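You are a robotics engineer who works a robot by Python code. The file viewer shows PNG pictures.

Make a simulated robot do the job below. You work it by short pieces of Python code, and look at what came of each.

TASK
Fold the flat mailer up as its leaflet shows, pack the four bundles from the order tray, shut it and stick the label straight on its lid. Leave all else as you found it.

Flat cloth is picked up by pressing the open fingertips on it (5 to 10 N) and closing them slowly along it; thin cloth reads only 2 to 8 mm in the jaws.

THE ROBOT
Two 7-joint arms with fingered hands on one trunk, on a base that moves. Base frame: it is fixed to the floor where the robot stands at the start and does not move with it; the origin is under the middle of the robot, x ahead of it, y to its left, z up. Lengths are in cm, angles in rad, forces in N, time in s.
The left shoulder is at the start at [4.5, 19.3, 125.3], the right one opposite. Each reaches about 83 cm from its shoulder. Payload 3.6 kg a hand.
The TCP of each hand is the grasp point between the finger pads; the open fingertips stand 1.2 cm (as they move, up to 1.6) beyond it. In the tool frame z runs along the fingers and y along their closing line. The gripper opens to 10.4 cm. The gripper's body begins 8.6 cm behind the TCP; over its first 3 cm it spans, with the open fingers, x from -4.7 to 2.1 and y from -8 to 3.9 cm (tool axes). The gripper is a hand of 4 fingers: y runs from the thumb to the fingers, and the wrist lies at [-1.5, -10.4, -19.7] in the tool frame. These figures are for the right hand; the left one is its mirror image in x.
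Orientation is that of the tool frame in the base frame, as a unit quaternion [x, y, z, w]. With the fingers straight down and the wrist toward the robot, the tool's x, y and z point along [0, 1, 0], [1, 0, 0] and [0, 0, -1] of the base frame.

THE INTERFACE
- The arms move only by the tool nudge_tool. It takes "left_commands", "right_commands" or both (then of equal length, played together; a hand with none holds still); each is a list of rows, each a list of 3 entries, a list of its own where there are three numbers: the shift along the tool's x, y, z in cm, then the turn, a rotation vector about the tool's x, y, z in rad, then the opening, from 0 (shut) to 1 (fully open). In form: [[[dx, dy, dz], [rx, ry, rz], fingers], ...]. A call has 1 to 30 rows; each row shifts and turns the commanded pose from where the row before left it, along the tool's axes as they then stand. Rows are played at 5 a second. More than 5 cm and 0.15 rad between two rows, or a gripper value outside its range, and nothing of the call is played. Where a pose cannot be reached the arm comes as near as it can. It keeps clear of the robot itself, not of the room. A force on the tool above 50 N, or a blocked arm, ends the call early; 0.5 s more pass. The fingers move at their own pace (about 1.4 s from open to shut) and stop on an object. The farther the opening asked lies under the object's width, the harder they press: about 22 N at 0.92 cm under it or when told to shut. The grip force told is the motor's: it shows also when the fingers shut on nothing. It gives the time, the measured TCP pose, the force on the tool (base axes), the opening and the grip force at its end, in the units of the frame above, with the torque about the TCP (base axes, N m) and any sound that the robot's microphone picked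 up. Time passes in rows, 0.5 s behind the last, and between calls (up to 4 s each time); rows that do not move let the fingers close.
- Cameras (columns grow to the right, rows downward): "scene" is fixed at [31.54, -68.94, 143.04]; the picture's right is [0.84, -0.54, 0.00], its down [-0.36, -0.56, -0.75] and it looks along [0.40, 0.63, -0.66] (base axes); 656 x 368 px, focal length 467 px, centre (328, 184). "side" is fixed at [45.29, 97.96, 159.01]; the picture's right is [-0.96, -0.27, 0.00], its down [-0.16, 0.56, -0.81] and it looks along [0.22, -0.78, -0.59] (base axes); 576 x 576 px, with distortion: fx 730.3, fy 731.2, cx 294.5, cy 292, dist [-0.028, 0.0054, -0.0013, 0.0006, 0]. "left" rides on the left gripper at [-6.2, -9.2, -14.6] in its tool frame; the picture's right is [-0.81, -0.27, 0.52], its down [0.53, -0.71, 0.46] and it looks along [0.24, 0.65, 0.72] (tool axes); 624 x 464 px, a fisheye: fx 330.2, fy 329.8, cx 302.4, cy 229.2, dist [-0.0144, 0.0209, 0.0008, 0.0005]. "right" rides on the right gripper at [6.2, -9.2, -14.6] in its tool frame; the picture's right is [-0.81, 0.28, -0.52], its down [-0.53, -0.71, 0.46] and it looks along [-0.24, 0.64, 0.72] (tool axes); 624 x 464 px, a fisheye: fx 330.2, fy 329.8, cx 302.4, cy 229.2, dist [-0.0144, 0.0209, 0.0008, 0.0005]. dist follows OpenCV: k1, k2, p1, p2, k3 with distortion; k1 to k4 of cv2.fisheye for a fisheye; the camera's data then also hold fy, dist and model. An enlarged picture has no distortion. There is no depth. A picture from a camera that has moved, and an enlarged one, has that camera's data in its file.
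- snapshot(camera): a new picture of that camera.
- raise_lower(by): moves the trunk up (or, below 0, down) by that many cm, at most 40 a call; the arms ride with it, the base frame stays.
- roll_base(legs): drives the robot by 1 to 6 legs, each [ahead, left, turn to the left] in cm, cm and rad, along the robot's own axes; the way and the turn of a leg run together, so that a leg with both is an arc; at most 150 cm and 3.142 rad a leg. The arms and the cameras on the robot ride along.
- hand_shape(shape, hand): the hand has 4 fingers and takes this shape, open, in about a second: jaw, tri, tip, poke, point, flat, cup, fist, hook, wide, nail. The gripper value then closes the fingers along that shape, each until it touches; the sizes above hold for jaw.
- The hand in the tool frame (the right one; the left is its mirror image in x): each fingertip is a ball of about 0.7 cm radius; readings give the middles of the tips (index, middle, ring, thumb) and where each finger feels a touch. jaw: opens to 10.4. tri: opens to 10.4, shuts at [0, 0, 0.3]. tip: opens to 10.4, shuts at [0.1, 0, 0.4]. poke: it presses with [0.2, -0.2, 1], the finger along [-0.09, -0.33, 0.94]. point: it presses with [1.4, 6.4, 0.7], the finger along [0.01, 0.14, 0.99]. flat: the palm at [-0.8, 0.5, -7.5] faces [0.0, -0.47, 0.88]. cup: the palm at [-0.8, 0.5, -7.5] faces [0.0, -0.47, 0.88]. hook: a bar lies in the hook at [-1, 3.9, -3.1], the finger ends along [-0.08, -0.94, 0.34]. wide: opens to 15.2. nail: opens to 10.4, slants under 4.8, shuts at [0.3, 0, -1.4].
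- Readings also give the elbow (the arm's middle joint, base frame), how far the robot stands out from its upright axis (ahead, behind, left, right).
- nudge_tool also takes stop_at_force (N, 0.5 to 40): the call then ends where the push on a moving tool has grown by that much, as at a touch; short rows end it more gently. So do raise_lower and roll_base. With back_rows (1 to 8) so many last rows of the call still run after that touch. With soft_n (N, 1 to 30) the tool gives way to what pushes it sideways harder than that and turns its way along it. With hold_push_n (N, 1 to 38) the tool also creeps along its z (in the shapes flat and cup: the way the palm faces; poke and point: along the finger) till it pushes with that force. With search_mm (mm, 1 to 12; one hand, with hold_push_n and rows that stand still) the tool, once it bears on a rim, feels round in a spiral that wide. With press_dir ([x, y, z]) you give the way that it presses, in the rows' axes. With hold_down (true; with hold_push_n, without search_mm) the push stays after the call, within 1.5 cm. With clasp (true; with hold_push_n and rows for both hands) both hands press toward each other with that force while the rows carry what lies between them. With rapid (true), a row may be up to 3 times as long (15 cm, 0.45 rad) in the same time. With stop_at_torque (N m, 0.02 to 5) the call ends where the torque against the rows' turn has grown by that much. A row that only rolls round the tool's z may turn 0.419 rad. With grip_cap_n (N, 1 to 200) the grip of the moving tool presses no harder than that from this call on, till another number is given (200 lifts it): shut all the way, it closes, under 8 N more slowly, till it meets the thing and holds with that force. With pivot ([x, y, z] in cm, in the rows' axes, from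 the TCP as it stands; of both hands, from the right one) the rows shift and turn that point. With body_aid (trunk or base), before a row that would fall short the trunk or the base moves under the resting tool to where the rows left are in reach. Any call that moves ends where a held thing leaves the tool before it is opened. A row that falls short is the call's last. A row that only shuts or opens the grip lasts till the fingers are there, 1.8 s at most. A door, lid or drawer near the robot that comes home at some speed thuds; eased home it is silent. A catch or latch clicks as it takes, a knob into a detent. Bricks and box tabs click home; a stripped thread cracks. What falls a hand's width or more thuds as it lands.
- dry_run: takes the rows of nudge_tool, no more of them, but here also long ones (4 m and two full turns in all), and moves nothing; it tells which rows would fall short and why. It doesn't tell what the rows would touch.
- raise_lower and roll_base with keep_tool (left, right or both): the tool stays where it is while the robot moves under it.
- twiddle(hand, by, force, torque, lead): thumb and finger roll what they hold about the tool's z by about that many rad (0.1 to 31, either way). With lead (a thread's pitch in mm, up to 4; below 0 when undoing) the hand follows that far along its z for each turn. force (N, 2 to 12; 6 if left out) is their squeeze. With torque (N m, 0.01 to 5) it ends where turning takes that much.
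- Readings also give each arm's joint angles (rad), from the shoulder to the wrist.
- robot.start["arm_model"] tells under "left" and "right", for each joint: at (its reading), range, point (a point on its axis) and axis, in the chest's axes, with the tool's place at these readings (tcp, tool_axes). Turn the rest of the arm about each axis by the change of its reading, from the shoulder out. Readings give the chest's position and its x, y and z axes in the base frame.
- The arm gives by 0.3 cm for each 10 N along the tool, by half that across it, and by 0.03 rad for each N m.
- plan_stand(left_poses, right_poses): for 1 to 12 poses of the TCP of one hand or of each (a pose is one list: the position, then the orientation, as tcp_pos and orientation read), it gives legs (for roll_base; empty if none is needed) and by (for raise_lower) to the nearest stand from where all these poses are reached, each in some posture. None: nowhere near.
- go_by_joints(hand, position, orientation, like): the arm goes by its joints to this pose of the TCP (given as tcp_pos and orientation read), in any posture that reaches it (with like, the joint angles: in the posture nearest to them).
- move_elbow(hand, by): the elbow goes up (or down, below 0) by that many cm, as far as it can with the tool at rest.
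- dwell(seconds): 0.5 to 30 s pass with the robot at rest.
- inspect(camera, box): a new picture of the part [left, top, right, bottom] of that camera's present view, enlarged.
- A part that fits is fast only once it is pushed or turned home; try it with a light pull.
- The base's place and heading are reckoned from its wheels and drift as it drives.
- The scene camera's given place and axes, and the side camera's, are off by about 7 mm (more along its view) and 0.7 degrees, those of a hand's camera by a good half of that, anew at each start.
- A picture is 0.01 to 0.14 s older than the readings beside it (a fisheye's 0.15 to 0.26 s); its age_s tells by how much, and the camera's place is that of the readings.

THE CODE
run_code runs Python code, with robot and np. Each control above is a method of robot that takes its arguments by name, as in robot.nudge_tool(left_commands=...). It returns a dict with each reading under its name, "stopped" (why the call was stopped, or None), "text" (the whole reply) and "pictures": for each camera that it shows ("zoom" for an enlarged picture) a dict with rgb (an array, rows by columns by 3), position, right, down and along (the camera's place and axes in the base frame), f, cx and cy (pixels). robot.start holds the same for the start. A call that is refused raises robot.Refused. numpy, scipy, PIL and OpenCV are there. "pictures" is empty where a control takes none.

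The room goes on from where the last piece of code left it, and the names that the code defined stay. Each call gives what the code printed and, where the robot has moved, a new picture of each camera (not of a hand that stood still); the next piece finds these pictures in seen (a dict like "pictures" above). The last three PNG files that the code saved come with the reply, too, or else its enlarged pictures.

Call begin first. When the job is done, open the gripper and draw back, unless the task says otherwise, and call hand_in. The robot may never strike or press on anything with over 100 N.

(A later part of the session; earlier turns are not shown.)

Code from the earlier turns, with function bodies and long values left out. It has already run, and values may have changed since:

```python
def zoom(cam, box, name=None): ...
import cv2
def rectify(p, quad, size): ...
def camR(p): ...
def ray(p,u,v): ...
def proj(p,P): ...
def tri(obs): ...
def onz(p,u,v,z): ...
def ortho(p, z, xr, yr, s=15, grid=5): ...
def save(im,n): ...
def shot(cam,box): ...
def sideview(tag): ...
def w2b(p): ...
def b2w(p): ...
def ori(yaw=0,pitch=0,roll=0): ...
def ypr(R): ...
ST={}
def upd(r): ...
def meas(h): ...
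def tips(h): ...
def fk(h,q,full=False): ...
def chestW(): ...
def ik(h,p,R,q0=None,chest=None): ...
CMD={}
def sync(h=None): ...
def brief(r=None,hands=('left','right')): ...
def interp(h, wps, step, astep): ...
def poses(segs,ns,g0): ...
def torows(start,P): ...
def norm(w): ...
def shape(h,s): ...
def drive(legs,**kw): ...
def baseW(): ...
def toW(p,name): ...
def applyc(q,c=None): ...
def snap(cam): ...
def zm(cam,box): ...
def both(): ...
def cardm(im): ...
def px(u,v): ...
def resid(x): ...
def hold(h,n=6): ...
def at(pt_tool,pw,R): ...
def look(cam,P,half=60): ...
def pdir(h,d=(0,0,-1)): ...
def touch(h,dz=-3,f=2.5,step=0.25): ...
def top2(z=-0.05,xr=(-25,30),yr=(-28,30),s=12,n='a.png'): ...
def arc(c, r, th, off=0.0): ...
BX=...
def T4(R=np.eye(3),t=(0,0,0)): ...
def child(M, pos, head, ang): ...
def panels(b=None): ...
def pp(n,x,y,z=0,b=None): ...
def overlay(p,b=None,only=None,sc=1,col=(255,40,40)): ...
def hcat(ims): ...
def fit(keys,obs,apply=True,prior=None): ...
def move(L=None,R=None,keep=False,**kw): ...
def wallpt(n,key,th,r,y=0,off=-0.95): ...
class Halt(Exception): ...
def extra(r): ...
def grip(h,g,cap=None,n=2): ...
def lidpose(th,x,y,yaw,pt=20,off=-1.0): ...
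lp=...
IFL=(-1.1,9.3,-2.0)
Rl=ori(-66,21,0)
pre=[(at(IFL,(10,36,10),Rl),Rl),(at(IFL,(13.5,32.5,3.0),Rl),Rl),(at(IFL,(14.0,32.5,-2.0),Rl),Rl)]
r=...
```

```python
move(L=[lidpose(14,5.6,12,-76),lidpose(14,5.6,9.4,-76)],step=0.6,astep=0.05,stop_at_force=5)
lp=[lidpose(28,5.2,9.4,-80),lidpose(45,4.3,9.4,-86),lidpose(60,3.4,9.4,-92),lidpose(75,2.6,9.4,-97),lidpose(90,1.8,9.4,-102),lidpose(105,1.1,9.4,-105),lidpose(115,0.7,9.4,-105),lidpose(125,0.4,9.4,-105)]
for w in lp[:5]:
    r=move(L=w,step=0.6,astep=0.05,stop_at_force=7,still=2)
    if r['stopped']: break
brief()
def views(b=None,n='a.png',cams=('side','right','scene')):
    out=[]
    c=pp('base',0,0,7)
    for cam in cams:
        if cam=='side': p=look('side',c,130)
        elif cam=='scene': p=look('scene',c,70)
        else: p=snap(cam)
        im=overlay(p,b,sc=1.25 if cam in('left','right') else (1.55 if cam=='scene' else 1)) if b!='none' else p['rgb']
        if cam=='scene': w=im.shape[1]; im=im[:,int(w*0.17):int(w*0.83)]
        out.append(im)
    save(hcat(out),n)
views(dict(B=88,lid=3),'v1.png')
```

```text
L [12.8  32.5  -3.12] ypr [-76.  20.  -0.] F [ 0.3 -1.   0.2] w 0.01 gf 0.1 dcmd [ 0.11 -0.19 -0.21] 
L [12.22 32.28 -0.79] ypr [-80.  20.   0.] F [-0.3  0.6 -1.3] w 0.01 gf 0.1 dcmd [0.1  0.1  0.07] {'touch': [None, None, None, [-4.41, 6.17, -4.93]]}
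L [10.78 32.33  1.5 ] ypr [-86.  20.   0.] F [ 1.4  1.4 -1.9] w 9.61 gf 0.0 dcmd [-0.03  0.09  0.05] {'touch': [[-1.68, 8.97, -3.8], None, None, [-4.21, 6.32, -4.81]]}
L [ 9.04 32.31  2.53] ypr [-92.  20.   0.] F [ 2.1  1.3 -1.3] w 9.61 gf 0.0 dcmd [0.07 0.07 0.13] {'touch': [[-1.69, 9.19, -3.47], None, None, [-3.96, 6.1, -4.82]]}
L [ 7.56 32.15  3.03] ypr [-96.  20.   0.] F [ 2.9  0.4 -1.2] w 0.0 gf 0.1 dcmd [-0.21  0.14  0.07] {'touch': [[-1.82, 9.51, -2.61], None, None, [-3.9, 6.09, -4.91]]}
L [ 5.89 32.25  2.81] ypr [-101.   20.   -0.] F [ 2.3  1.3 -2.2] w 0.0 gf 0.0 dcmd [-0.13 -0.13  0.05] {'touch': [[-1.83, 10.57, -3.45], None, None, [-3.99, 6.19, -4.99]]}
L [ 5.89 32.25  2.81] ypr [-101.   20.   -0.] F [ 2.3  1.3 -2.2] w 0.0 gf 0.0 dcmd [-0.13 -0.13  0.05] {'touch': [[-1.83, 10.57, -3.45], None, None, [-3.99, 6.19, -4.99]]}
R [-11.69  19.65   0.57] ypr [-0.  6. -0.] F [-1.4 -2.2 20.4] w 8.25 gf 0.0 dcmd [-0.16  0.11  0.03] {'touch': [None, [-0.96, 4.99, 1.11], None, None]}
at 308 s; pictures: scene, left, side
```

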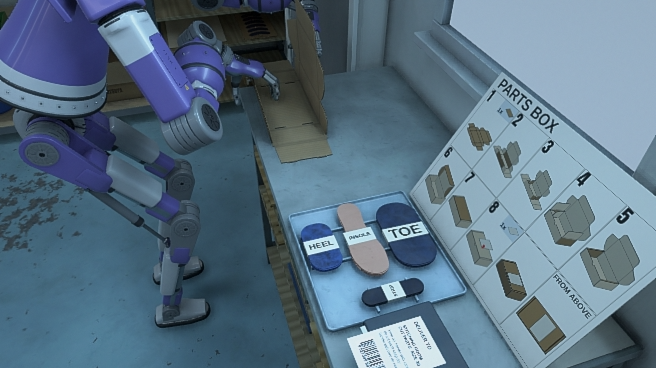

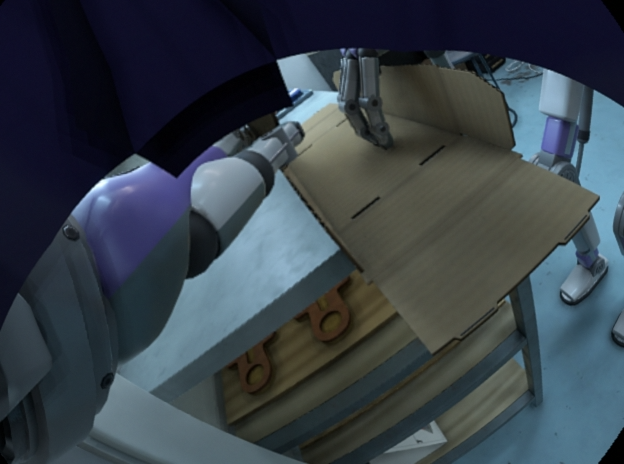

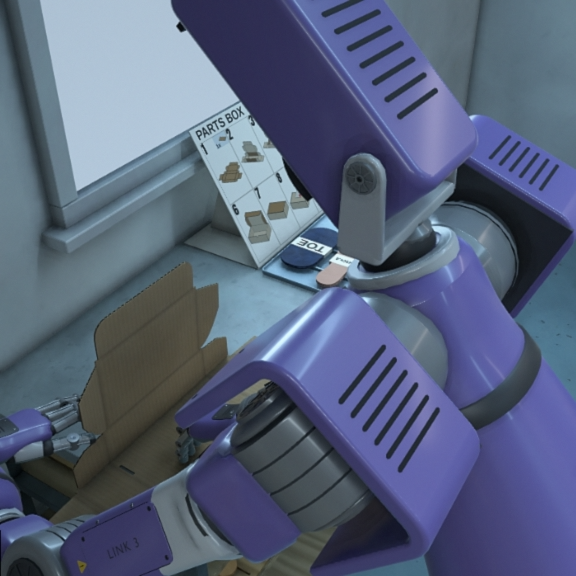

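View /workdir/runs/start0/v1.png

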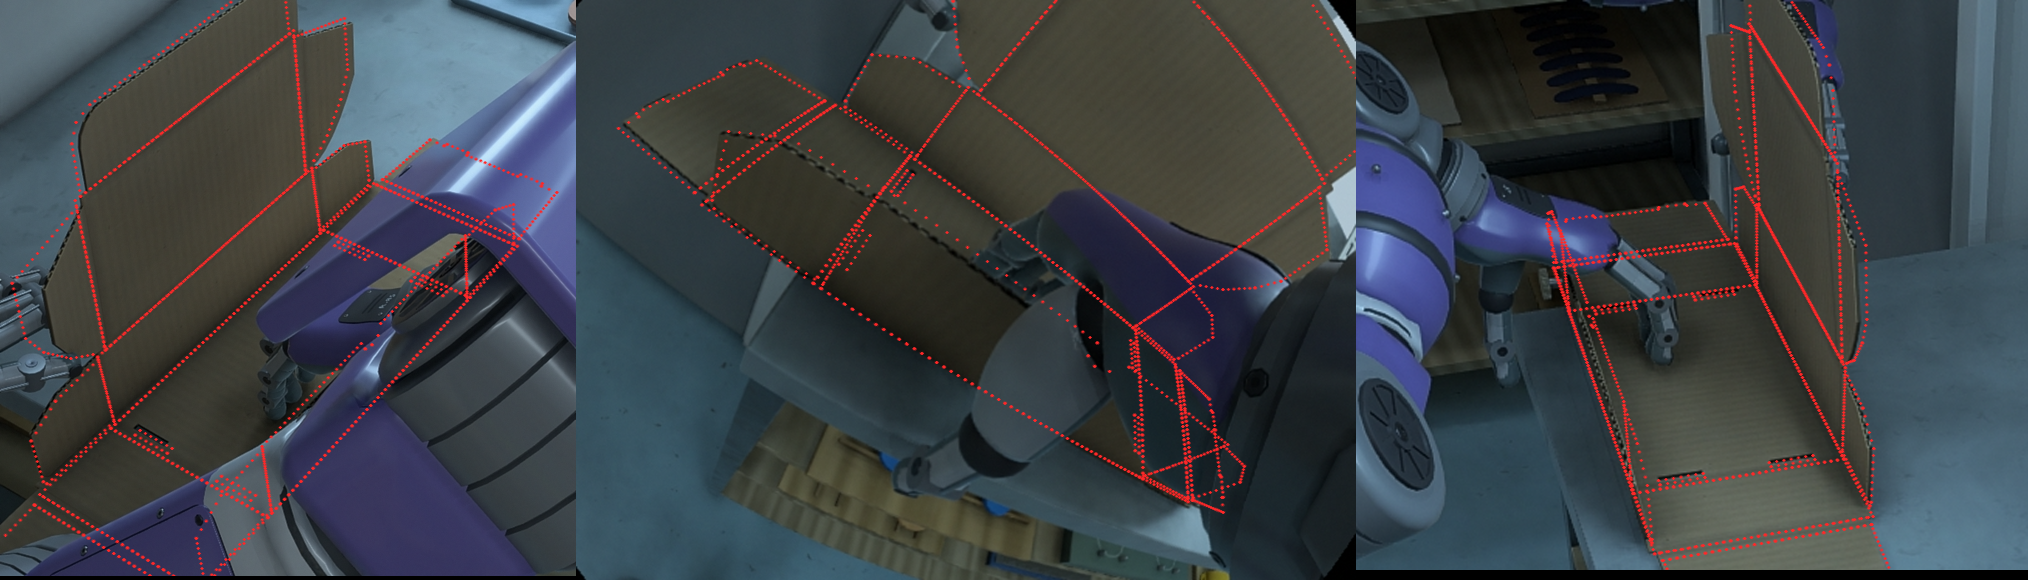

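```python
def views(b=None,n='a.png',cams=('side','right','scene'),c=None,half=(130,70)):
    out=[]
    c=pp('base',0,0,7) if c is None else c
    for cam in cams:
        if cam=='side': p=look('side',c,half[0])
        elif cam=='scene': p=look('scene',c,half[1])
        else: p=snap(cam)
        PV[cam]=p
        sc=1.2 if cam in('left','right') else (1.55 if cam=='scene' else 1)
        im=overlay(p,b,sc=sc) if b!='none' else cv2.resize(p['rgb'],None,fx=sc,fy=sc,interpolation=cv2.INTER_CUBIC)
        if cam=='scene': w=im.shape[1]; im=im[:,208:808]
        out.append(im)
    im=hcat(out) if len(out)<4 else vcat([hcat(out[:2]),hcat(out[2:])])
    if im.shape[1]>1950: im=vcat([hcat(out[:2]),hcat(out[2:])])
    save(im,n)
def vcat(ims):
    Wd=max(i.shape[1] for i in ims); return np.vstack([np.pad(i,((0,0),(0,Wd-i.shape[1]),(0,0))) for i in ims])
PV={}
lq=[lidpose(95,1.0,9.8,-102),lidpose(105,0.5,9.8,-103),lidpose(115,0.1,9.8,-103),lidpose(124,-0.2,9.8,-103)]
for w in lq:
    r=move(L=w,step=0.5,astep=0.05,stop_at_force=7,still=2)
    if r['stopped']: break
brief()
views(dict(B=122,lid=3),'a.png')
```

```text
L [ 5.25 32.53  2.1 ] ypr [-101.   20.   -0.] F [ 2.1 -0.2  1.9] w 0.0 gf 0.1 dcmd [-0.12  0.01  0.02] {'touch': [[-1.77, 9.97, -2.58], None, None, None]}
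L [ 4.28 32.44  1.55] ypr [-102.   20.   -0.] F [ 2.4 -0.2  1.1] w 9.6 gf 0.1 dcmd [-0.17  0.07  0.04] {'touch': [[-1.74, 9.55, -2.26], None, None, None]}
L [ 3.29 32.55  1.1 ] ypr [-102.   20.   -0.] F [2.4 0.8 0.6] w 0.01 gf 0.0 dcmd [-0.19 -0.01 -0.12] {'touch': [[-1.62, 9.61, -2.18], None, None, None]}
L [ 2.38 32.46  0.6 ] ypr [-103.   21.    0.] F [1.9 1.3 2.3] w 0.01 gf 0.1 dcmd [-0.06  0.09 -0.22] {'touch': [[-1.62, 9.6, -2.19], None, None, None]}
L [ 2.38 32.46  0.6 ] ypr [-103.   21.    0.] F [1.9 1.3 2.3] w 0.01 gf 0.1 dcmd [-0.06  0.09 -0.22] {'touch': [[-1.62, 9.6, -2.19], None, None, None]}
R [-11.7   19.59   0.55] ypr [-0.  6. -0.] F [-1.2 -2.5 19.6] w 8.27 gf 0.1 dcmd [-0.15  0.17  0.05] {'touch': [None, [-0.9, 4.99, 1.06], None, None]}
at 313 s; pictures: scene, left, side, a.png
```

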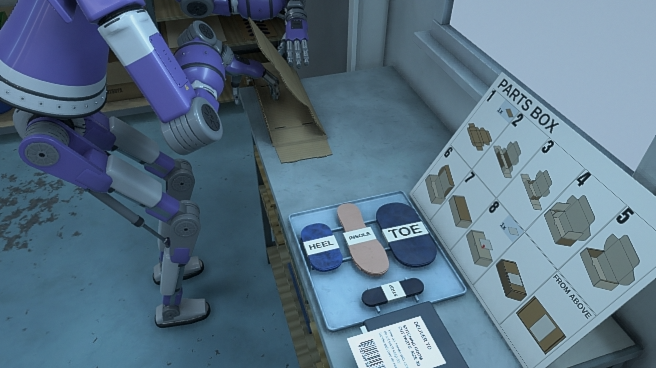

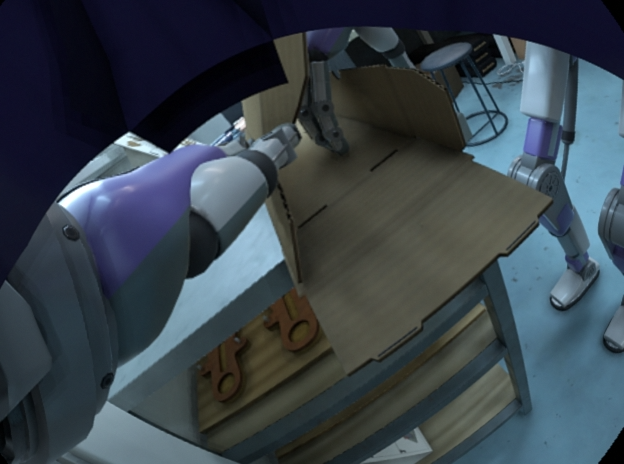

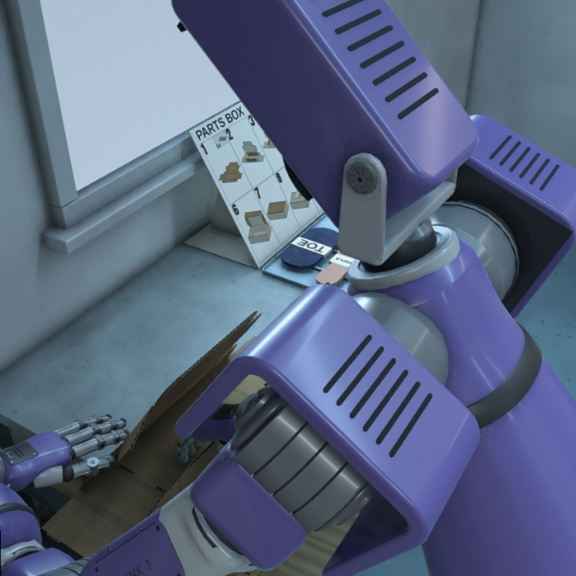

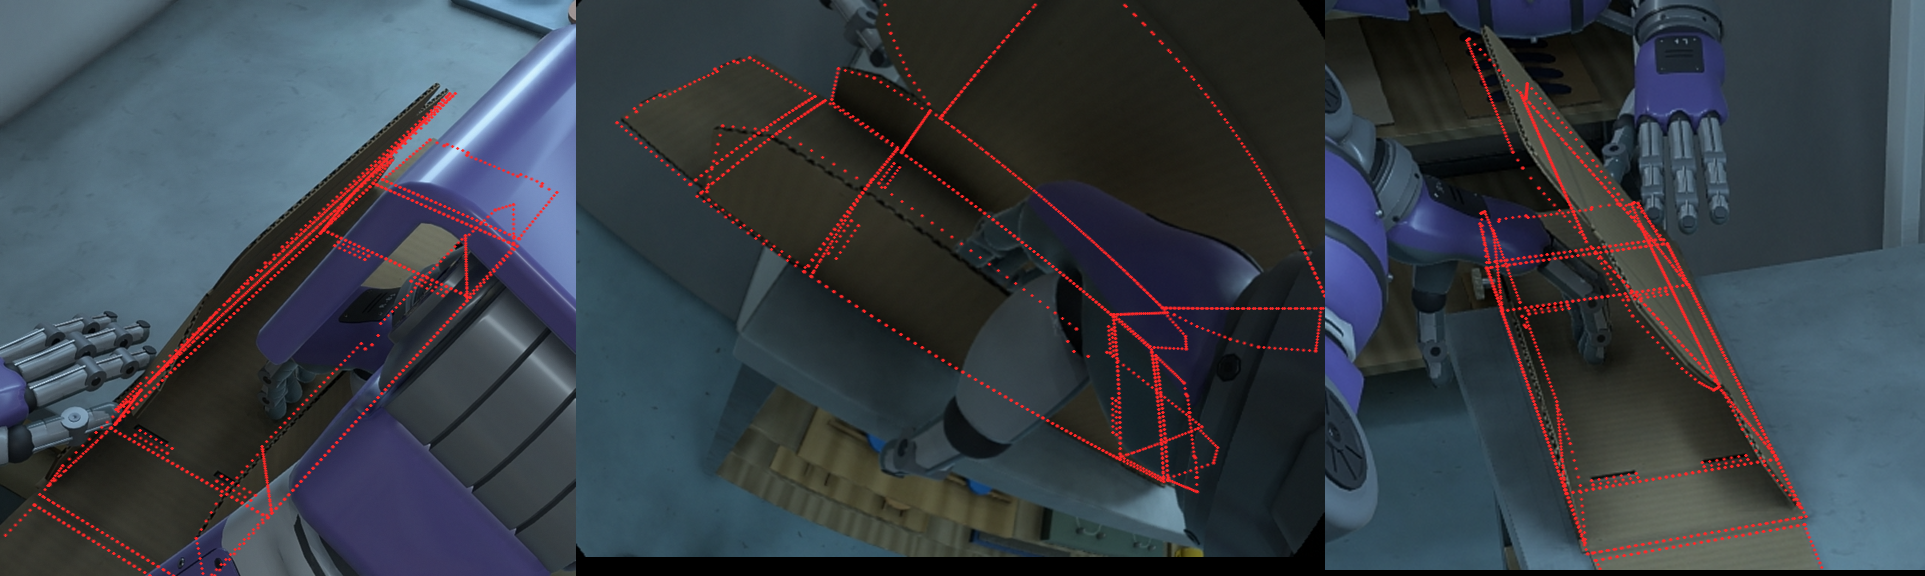

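```python
move(L=[lq[2],lq[1],lq[0],lidpose(85,1.3,9.8,-102),lidpose(70,1.5,10.5,-100)],step=0.5,astep=0.05,still=2)
move(L=(CMD['left'][0]+[0,7,0],None),step=1.5,still=3)
views(dict(B=90,lid=0,dL=12,F=87),'a.png')
```

```text
L [ 8.27 33.17  1.75] ypr [-100.   20.    0.] F [-0.5  0.5 -0.4] w 9.6 gf 0.0 dcmd [-0.14  0.09 -0.  ] 
L [ 8.18 40.18  1.64] ypr [-100.   20.    0.] F [-0.6  0.4  0.3] w 0.0 gf 0.1 dcmd [-0.05  0.07  0.11]
at 319 s; pictures: scene, left, side, a.png
```

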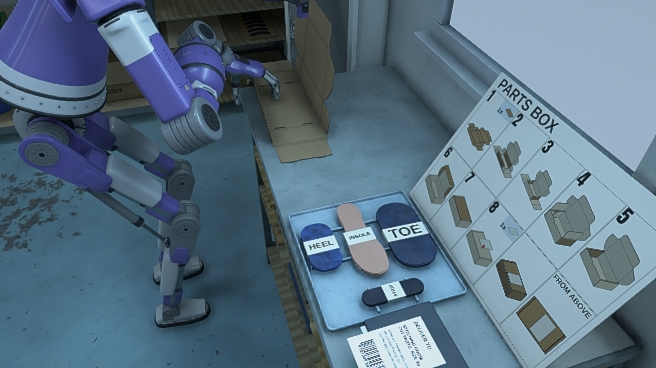

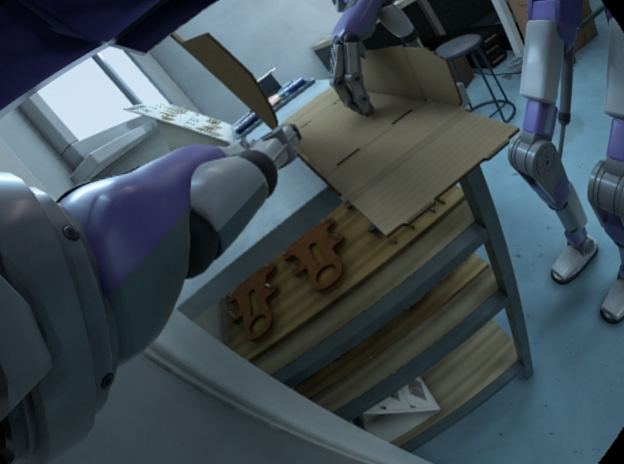

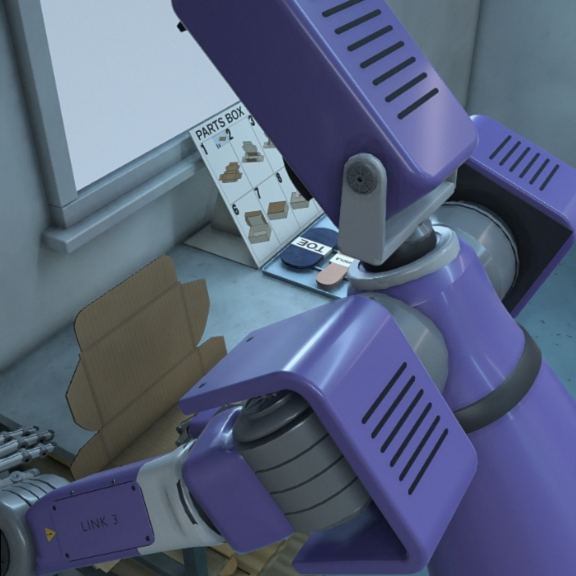

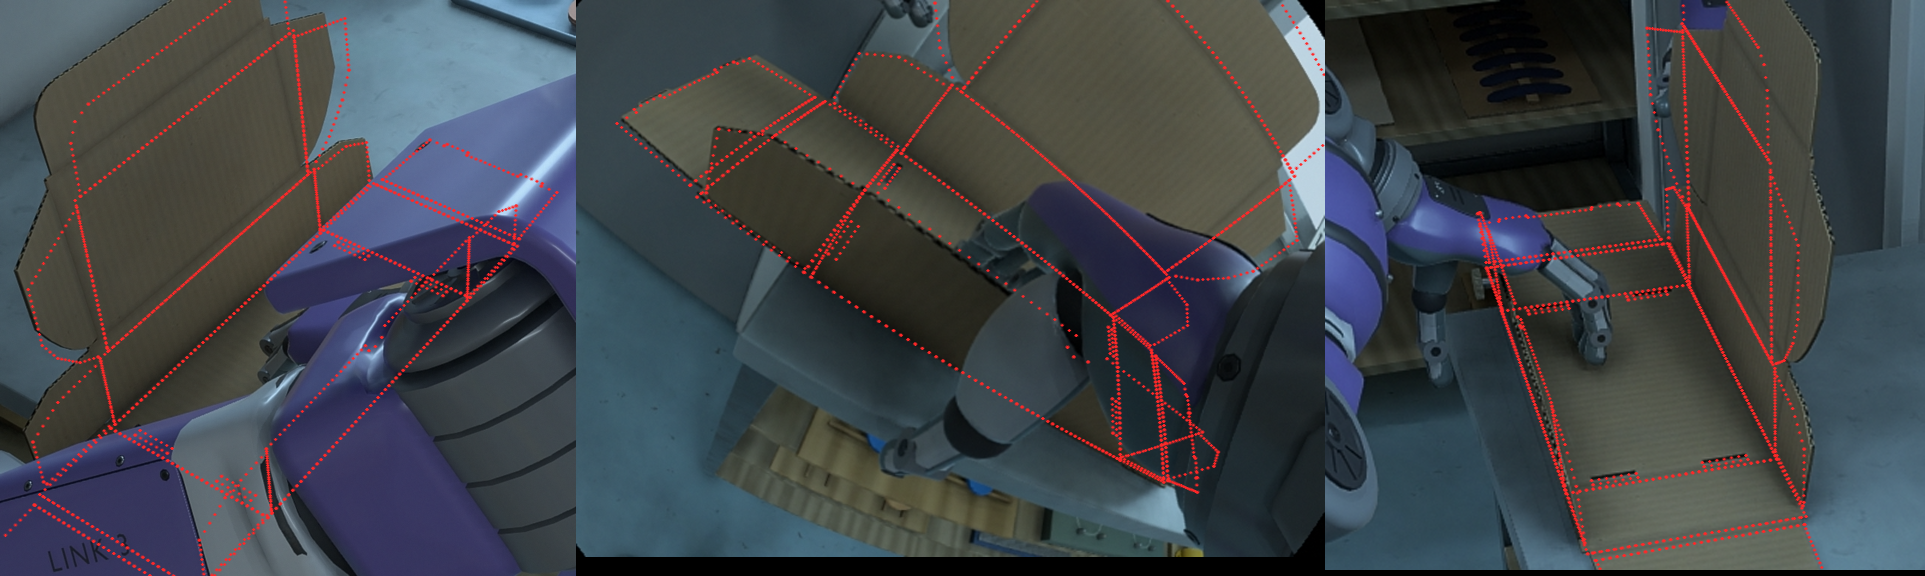

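```python
move(L=[lidpose(70,1.2,10.5,-100),lidpose(75,1.2,9.8,-100)],step=1.2,stop_at_force=5)
move(L=lq+[lidpose(129.5,-0.3,9.8,-103)],step=0.5,astep=0.05,stop_at_force=7,still=2)
move(L=[lq[3],lq[2],lq[1],lq[0],lidpose(85,1.3,9.8,-102),lidpose(72,1.5,10.5,-100)],step=0.6,astep=0.05,still=1)
move(L=[(CMD['left'][0]+[0,8,0],None),((0,47,8),ori(-70,10,0))],step=1.5,still=3)
views(dict(B=88,lid=-1,dL=12,F=87),'a.png')
```

```text
L [ 7.6  32.56  1.79] ypr [-100.   20.    0.] F [0.2 1.  0.1] w 0.0 gf 0.0 dcmd [-0.19  0.01 -0.04] 
L [ 1.93 32.51  0.04] ypr [-103.   20.   -0.] F [1.4 0.  2.9] w 0.0 gf 0.0 dcmd [-0.07  0.06 -0.01] {'touch': [[-1.54, 9.6, -2.02], None, None, None]}
L [ 8.09 33.28  1.77] ypr [-100.   20.    0.] F [-0.2 -0.3  0.2] w 0.0 gf 0.0 dcmd [-0.21 -0.01  0.1 ] 
L [-0.05 46.8   8.2 ] ypr [-70.  10.   0.] F [-0.2  0.2  0. ] w 0.0 gf 0.1 dcmd [ 0.05  0.2  -0.2 ]
at 333 s; pictures: scene, left, side, a.png
```

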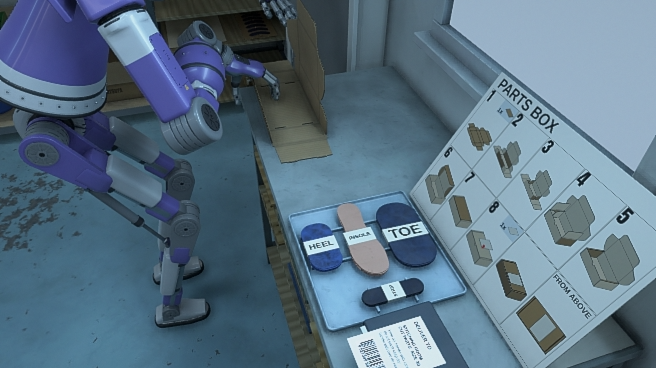

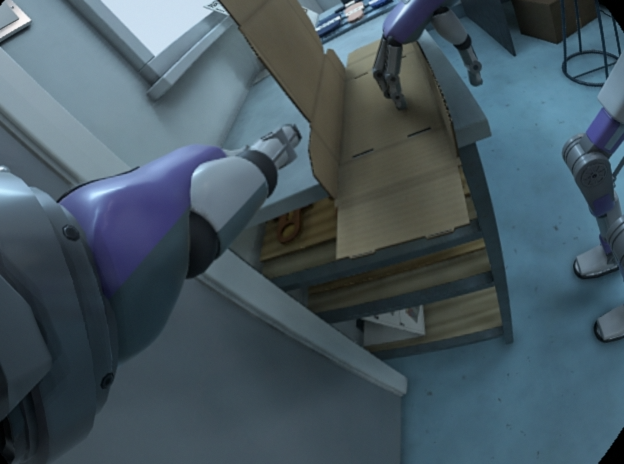

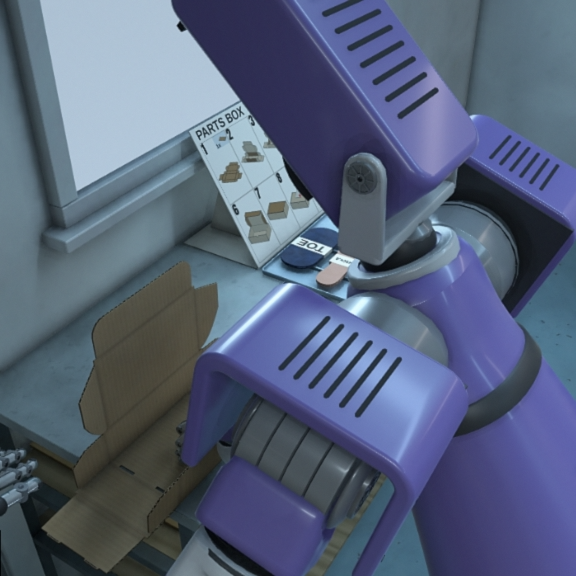

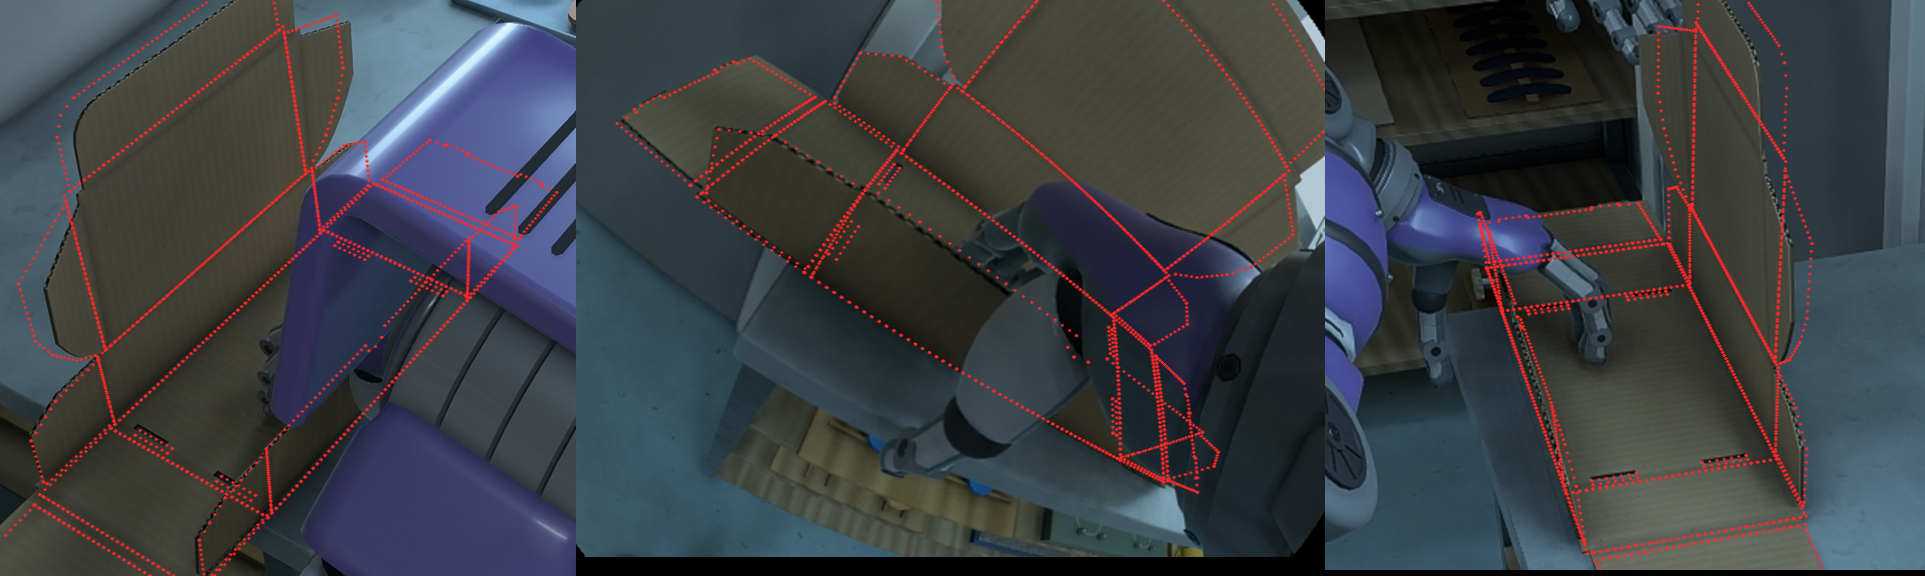

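```python
sync('right')
move(R=[(CMD['right'][0]+[0,0,1.5],None),(CMD['right'][0]+[-0.2,-5.5,1.5],ori(0,4,0))],step=1)
touch('right',-2); hold('right',12)
shape('left','poke'); print(ST['left_fingertips'])
move(L=((-4,42,9),ori(-85,15,0)),still=2)
BX.update(B=90,lid=1,dL=20,F=87)
views(None,'a.png',cams=('side','left','scene','right'))
```

```text
R [-11.93  14.13   0.95] ypr [-0.  2.  0.] F [ 0.4  0.5 -0.2] w 8.28 gf 0.1 dcmd [0.07 0.08 1.23] 
  >> stopped in row 3 (right hand): the force on the tool changed by as much as was asked; the commanded pose now lies on the row's line, as far along as the tool got
STOPPED: stopped in row 3 (right hand): the force on the tool changed by as much as was asked; the commanded pose now lies on the row's line, as far along as the tool got
R [-11.94  14.13   0.93] ypr [-0.  2.  0.] F [-0.4  0.2  0.8] w 8.28 gf 0.1 dcmd [0. 0. 0.] {'touch': [None, [-1.04, 4.95, 1.16], None, None]}
R [-12.02  14.07   0.87] ypr [0. 3. 0.] F [-0.7 -0.4 10.2] w 8.23 gf 0.0 dcmd [0. 0. 0.] {'touch': [None, [-0.84, 4.87, 1.16], None, None]}
[[-0.2, 0.29, 0.38], [0.97, -0.34, -4.26], [2.53, -0.67, -5.07], [-1.12, 0.18, -3.85]]
L [-3.81 41.97  8.95] ypr [-85.  15.   0.] F [ 0.2 -0.2 -0.2] w 0.0 gf 0.1 dcmd [-0.19  0.03  0.05]
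at 340 s; pictures: scene, right, left, side, a.png
```

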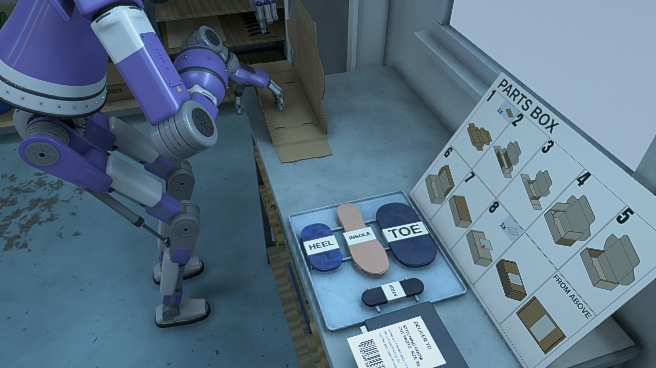

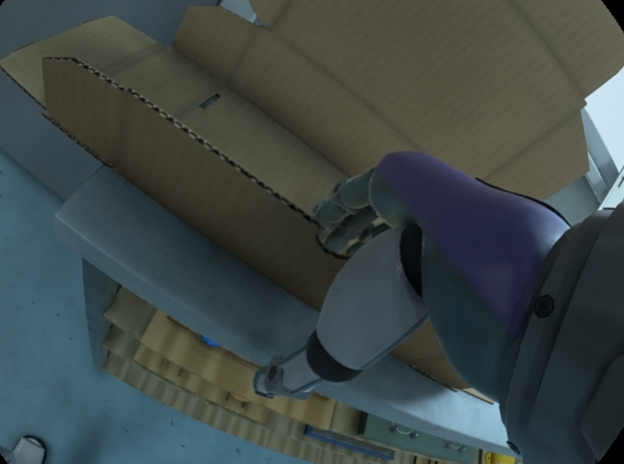

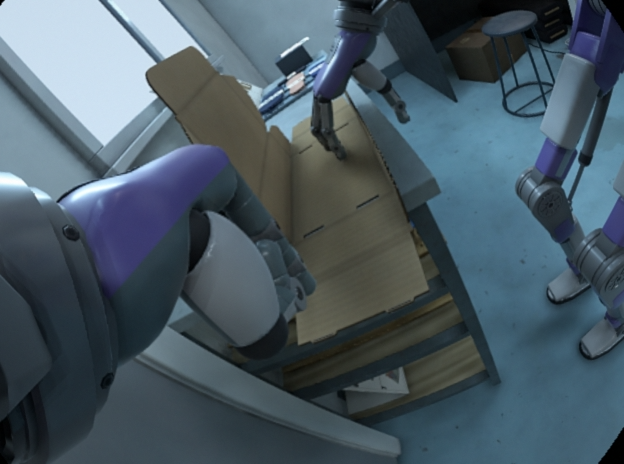

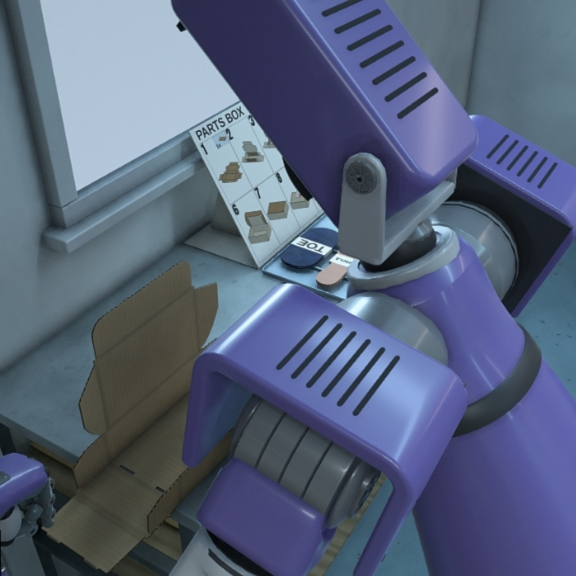

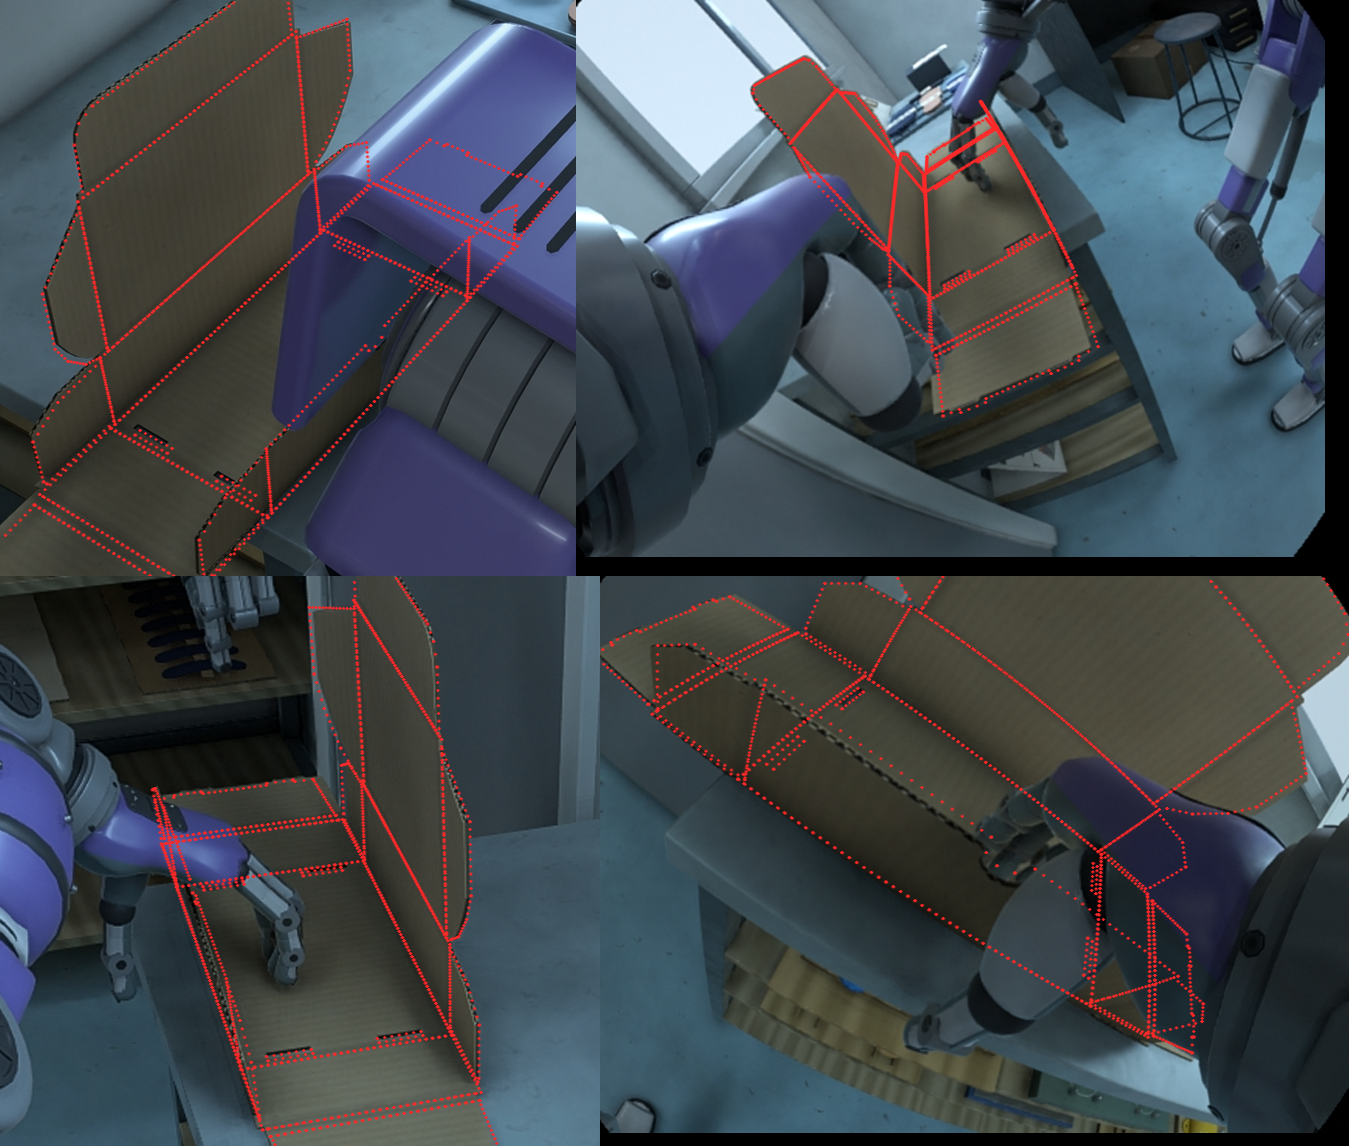

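```python
PKL=(-0.2,0.29,0.38); PKR=(0.2,0.29,0.38)
ESG={'eFL':-1,'eFR':1,'eBL':1,'eBR':-1}
def earpose(n,ang,yaw,pt=35,r=4.8,h=3.0,off=-0.92):
    Rr=ori(yaw,pt,0); return (at(PKL if n[2]=='L' else PKR,pp(n,r,-ESG[n]*h,off,{n:ang}),Rr),Rr)
ep=[earpose('eBL',0,-90,r=10,off=-1.7),earpose('eBL',0,-90,off=-1.7)]+[earpose('eBL',a,y) for a,y in[(10,-90),(25,-90),(40,-90),(55,-88),(70,-85),(85,-82),(100,-78),(112,-75),(122,-72)]]
r=move(L=ep,dry=True)
if 'every row' in r['text']:
    move(L=ep[:2],step=1.2,stop_at_force=4)
    for w in [ep[2:5],ep[5:8],ep[8:]]:
        r=move(L=w,step=0.5,astep=0.05,stop_at_force=6,still=3)
        if r['stopped']: break
    views(dict(eBL=120),'a.png',cams=('side','left','scene','right'))
```

```text
every row is in reach
left fingertips at the last pose, as now bent (base frame): [[85.1, 36.5, 79.2], [86.1, 39.7, 83.1], [87.7, 40.6, 83.6], [84.6, 39.3, 82.6]]
L [ 3.97 31.26  2.89] ypr [-90.  35.  -0.] F [ 0.5 -0.8  0.6] w 0.0 gf 0.1 dcmd [0.09 0.   0.07] {'touch': [[-0.51, 1.02, -2.25], None, None, None]}
L [-0.13 30.82  2.91] ypr [-90.  35.  -0.] F [0.9 0.4 0.1] w 0.0 gf 0.0 dcmd [ 0.1  -0.    0.05] {'touch': [[-0.5, 0.32, 0.96], None, None, None]}
L [-2.59 28.04  3.09] ypr [-82.  35.   0.] F [-0.   1.   0.4] w 0.0 gf 0.0 dcmd [ 0.1  -0.07 -0.13] {'touch': [[-0.5, 0.74, 0.53], None, None, None]}
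L [-2.68 24.96  3.13] ypr [-73.  35.   0.] F [-0.2  0.5  0.2] w 0.0 gf 0.0 dcmd [ 0.18 -0.07 -0.17] {'touch': [[-0.69, -0.22, 0.24], None, None, None]}
at 355 s; pictures: scene, left, side, a.png
```

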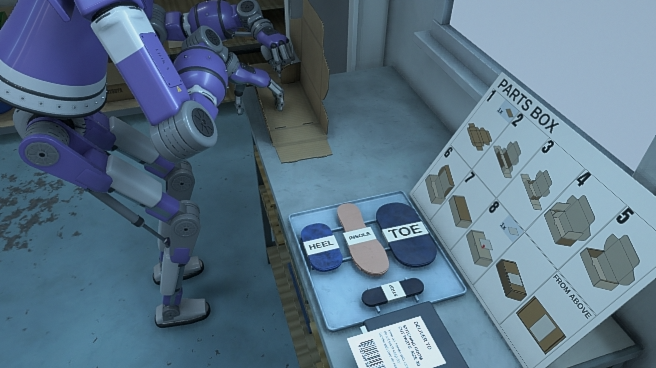

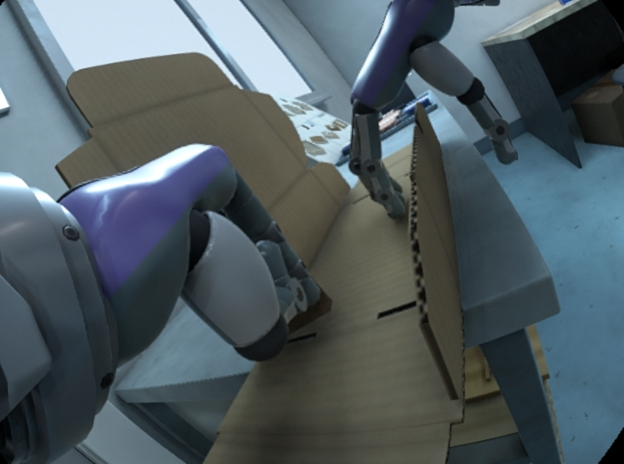

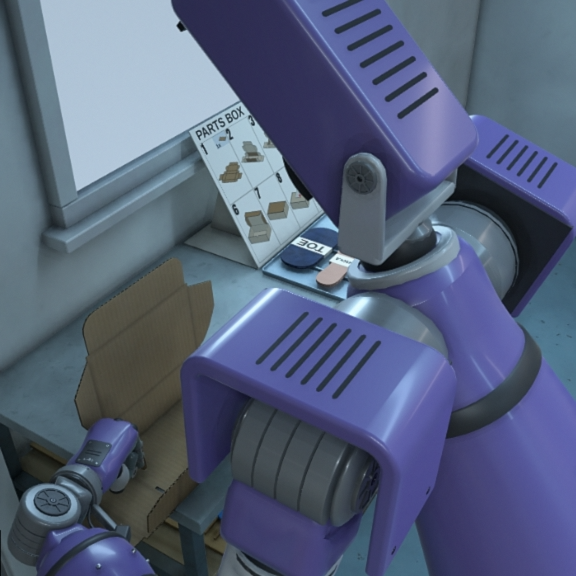

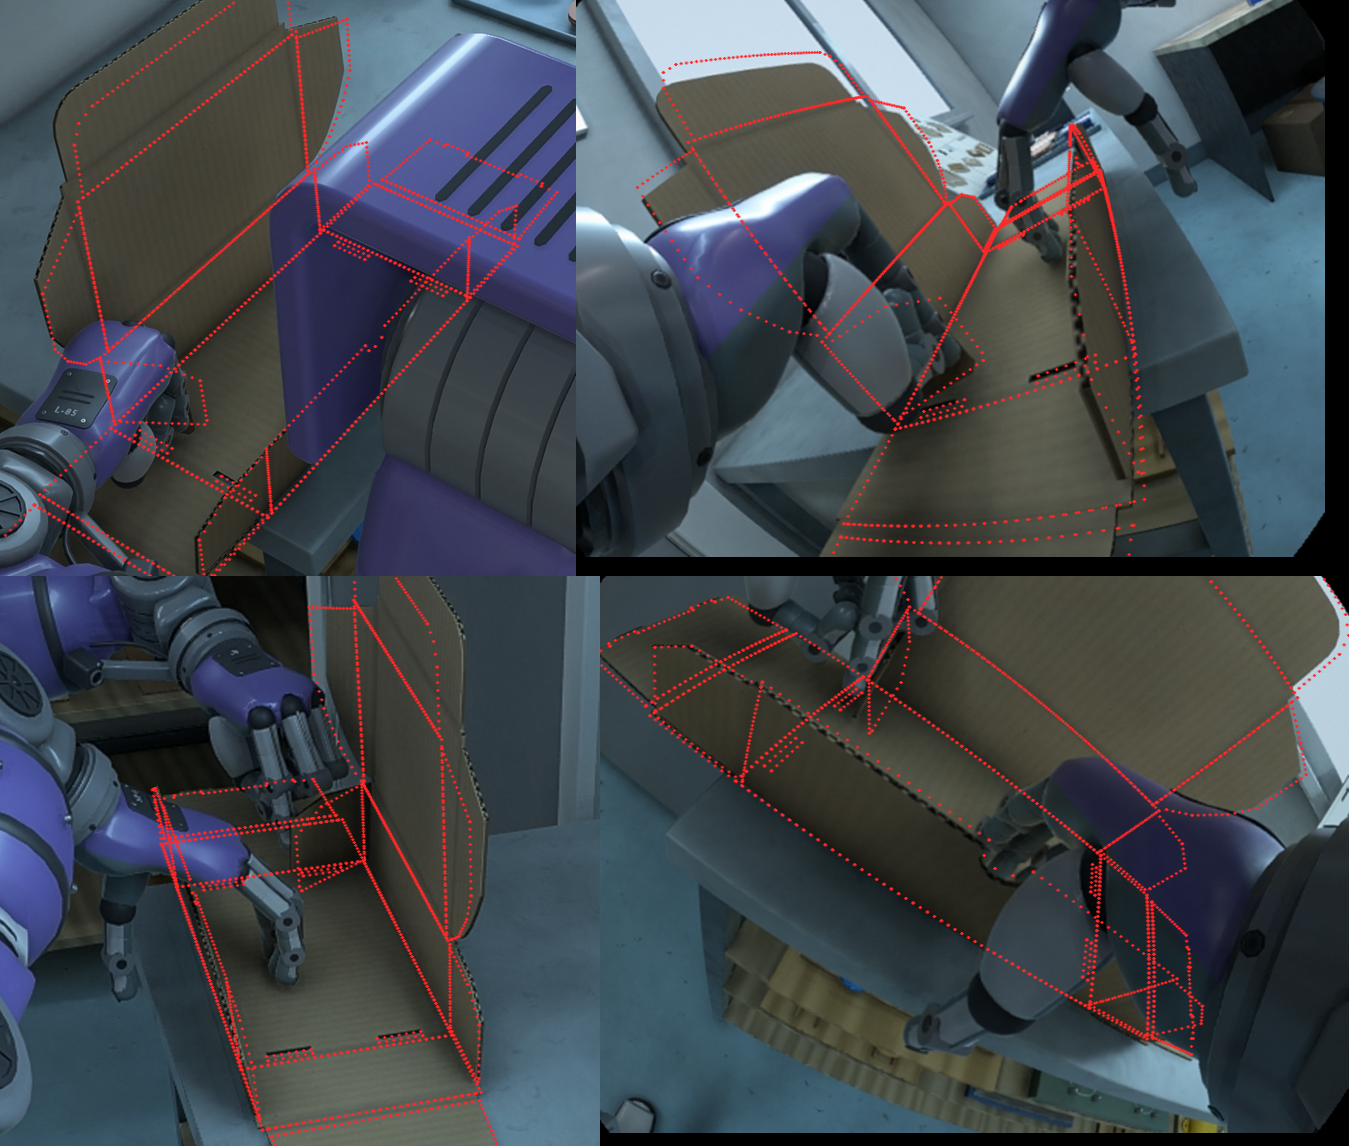

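```python
move(L=earpose('eBL',131,-72),step=0.4,stop_at_force=6,still=2)
move(L=[earpose('eBL',110,-76),earpose('eBL',85,-82),earpose('eBL',65,-88,off=-1.6)],step=0.7)
Rr=ori(-90,35,0)
move(L=(at(PKL,pp('base',0,21,3.3),Rr),Rr),step=1.2,still=2)
views(dict(eBL=85),'a.png',cams=('side','left','scene'))
ep=[earpose('eFL',0,-90,r=10.5,off=-2.0),earpose('eFL',0,-90,off=-2.0)]+[earpose('eFL',a,y) for a,y in[(10,-90),(25,-90),(40,-90),(55,-90),(70,-92),(85,-94),(100,-96),(115,-98),(129,-100)]]
r=move(L=ep,dry=True)
```

```text
L [-2.38 24.28  3.14] ypr [-73.  35.   0.] F [-0.5  0.5  0.1] w 0.0 gf 0.1 dcmd [ 0.19 -0.1  -0.18] {'touch': [[-0.55, 0.15, 0.28], None, None, None]}
L [-1.49 30.17  3.15] ypr [-88.  35.  -0.] F [0.8 0.1 0.2] w 0.0 gf 0.1 dcmd [ 0.13 -0.1  -0.19] 
L [-4.34 36.65  3.21] ypr [-90.  35.  -0.] F [-0.  -0.  -0.2] w 0.0 gf 0.1 dcmd [0.16 0.05 0.05] 
every row is in reach
left fingertips at the last pose, as now bent (base frame): [[80.8, 37.1, 79.3], [83.2, 39.5, 83.2], [85.0, 39.6, 83.7], [81.7, 39.9, 82.7]]
at 362 s; pictures: scene, left, side, a.png
```

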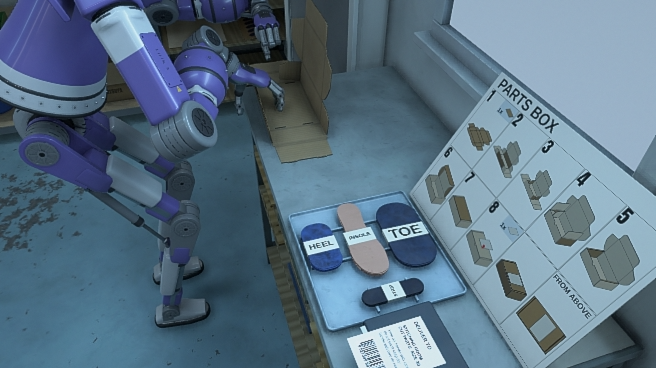

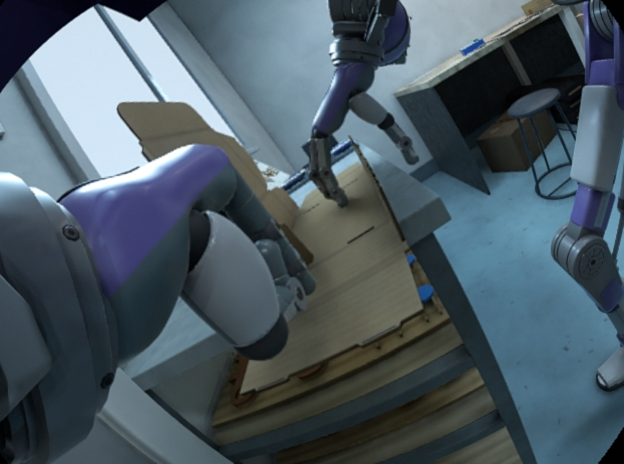

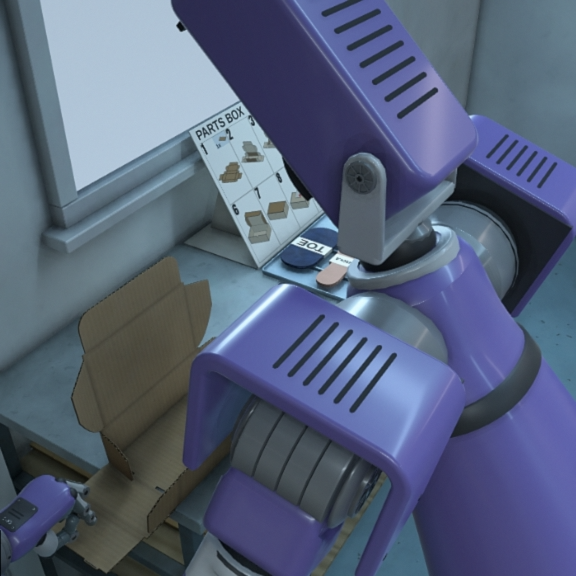

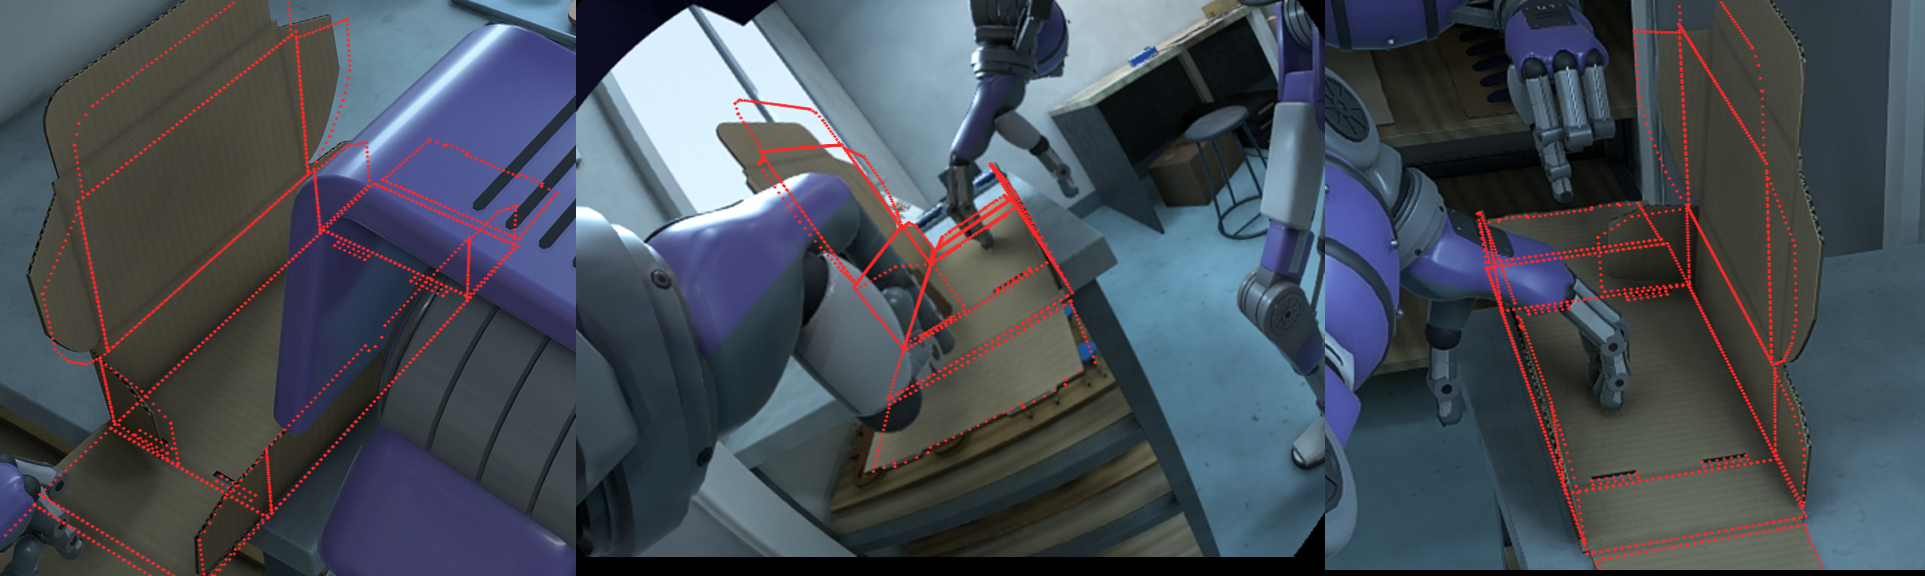

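```python
BX.update(B=84.5,lid=0.5,eBL=76)
a=look('side',pp('base',3,11,3),55); b=look('scene',pp('base',3,11,3),31)
save(hcat([overlay(a),a['rgb'],overlay(b)]),'a.png')
```

```text
at 362 s; pictures: a.png
```

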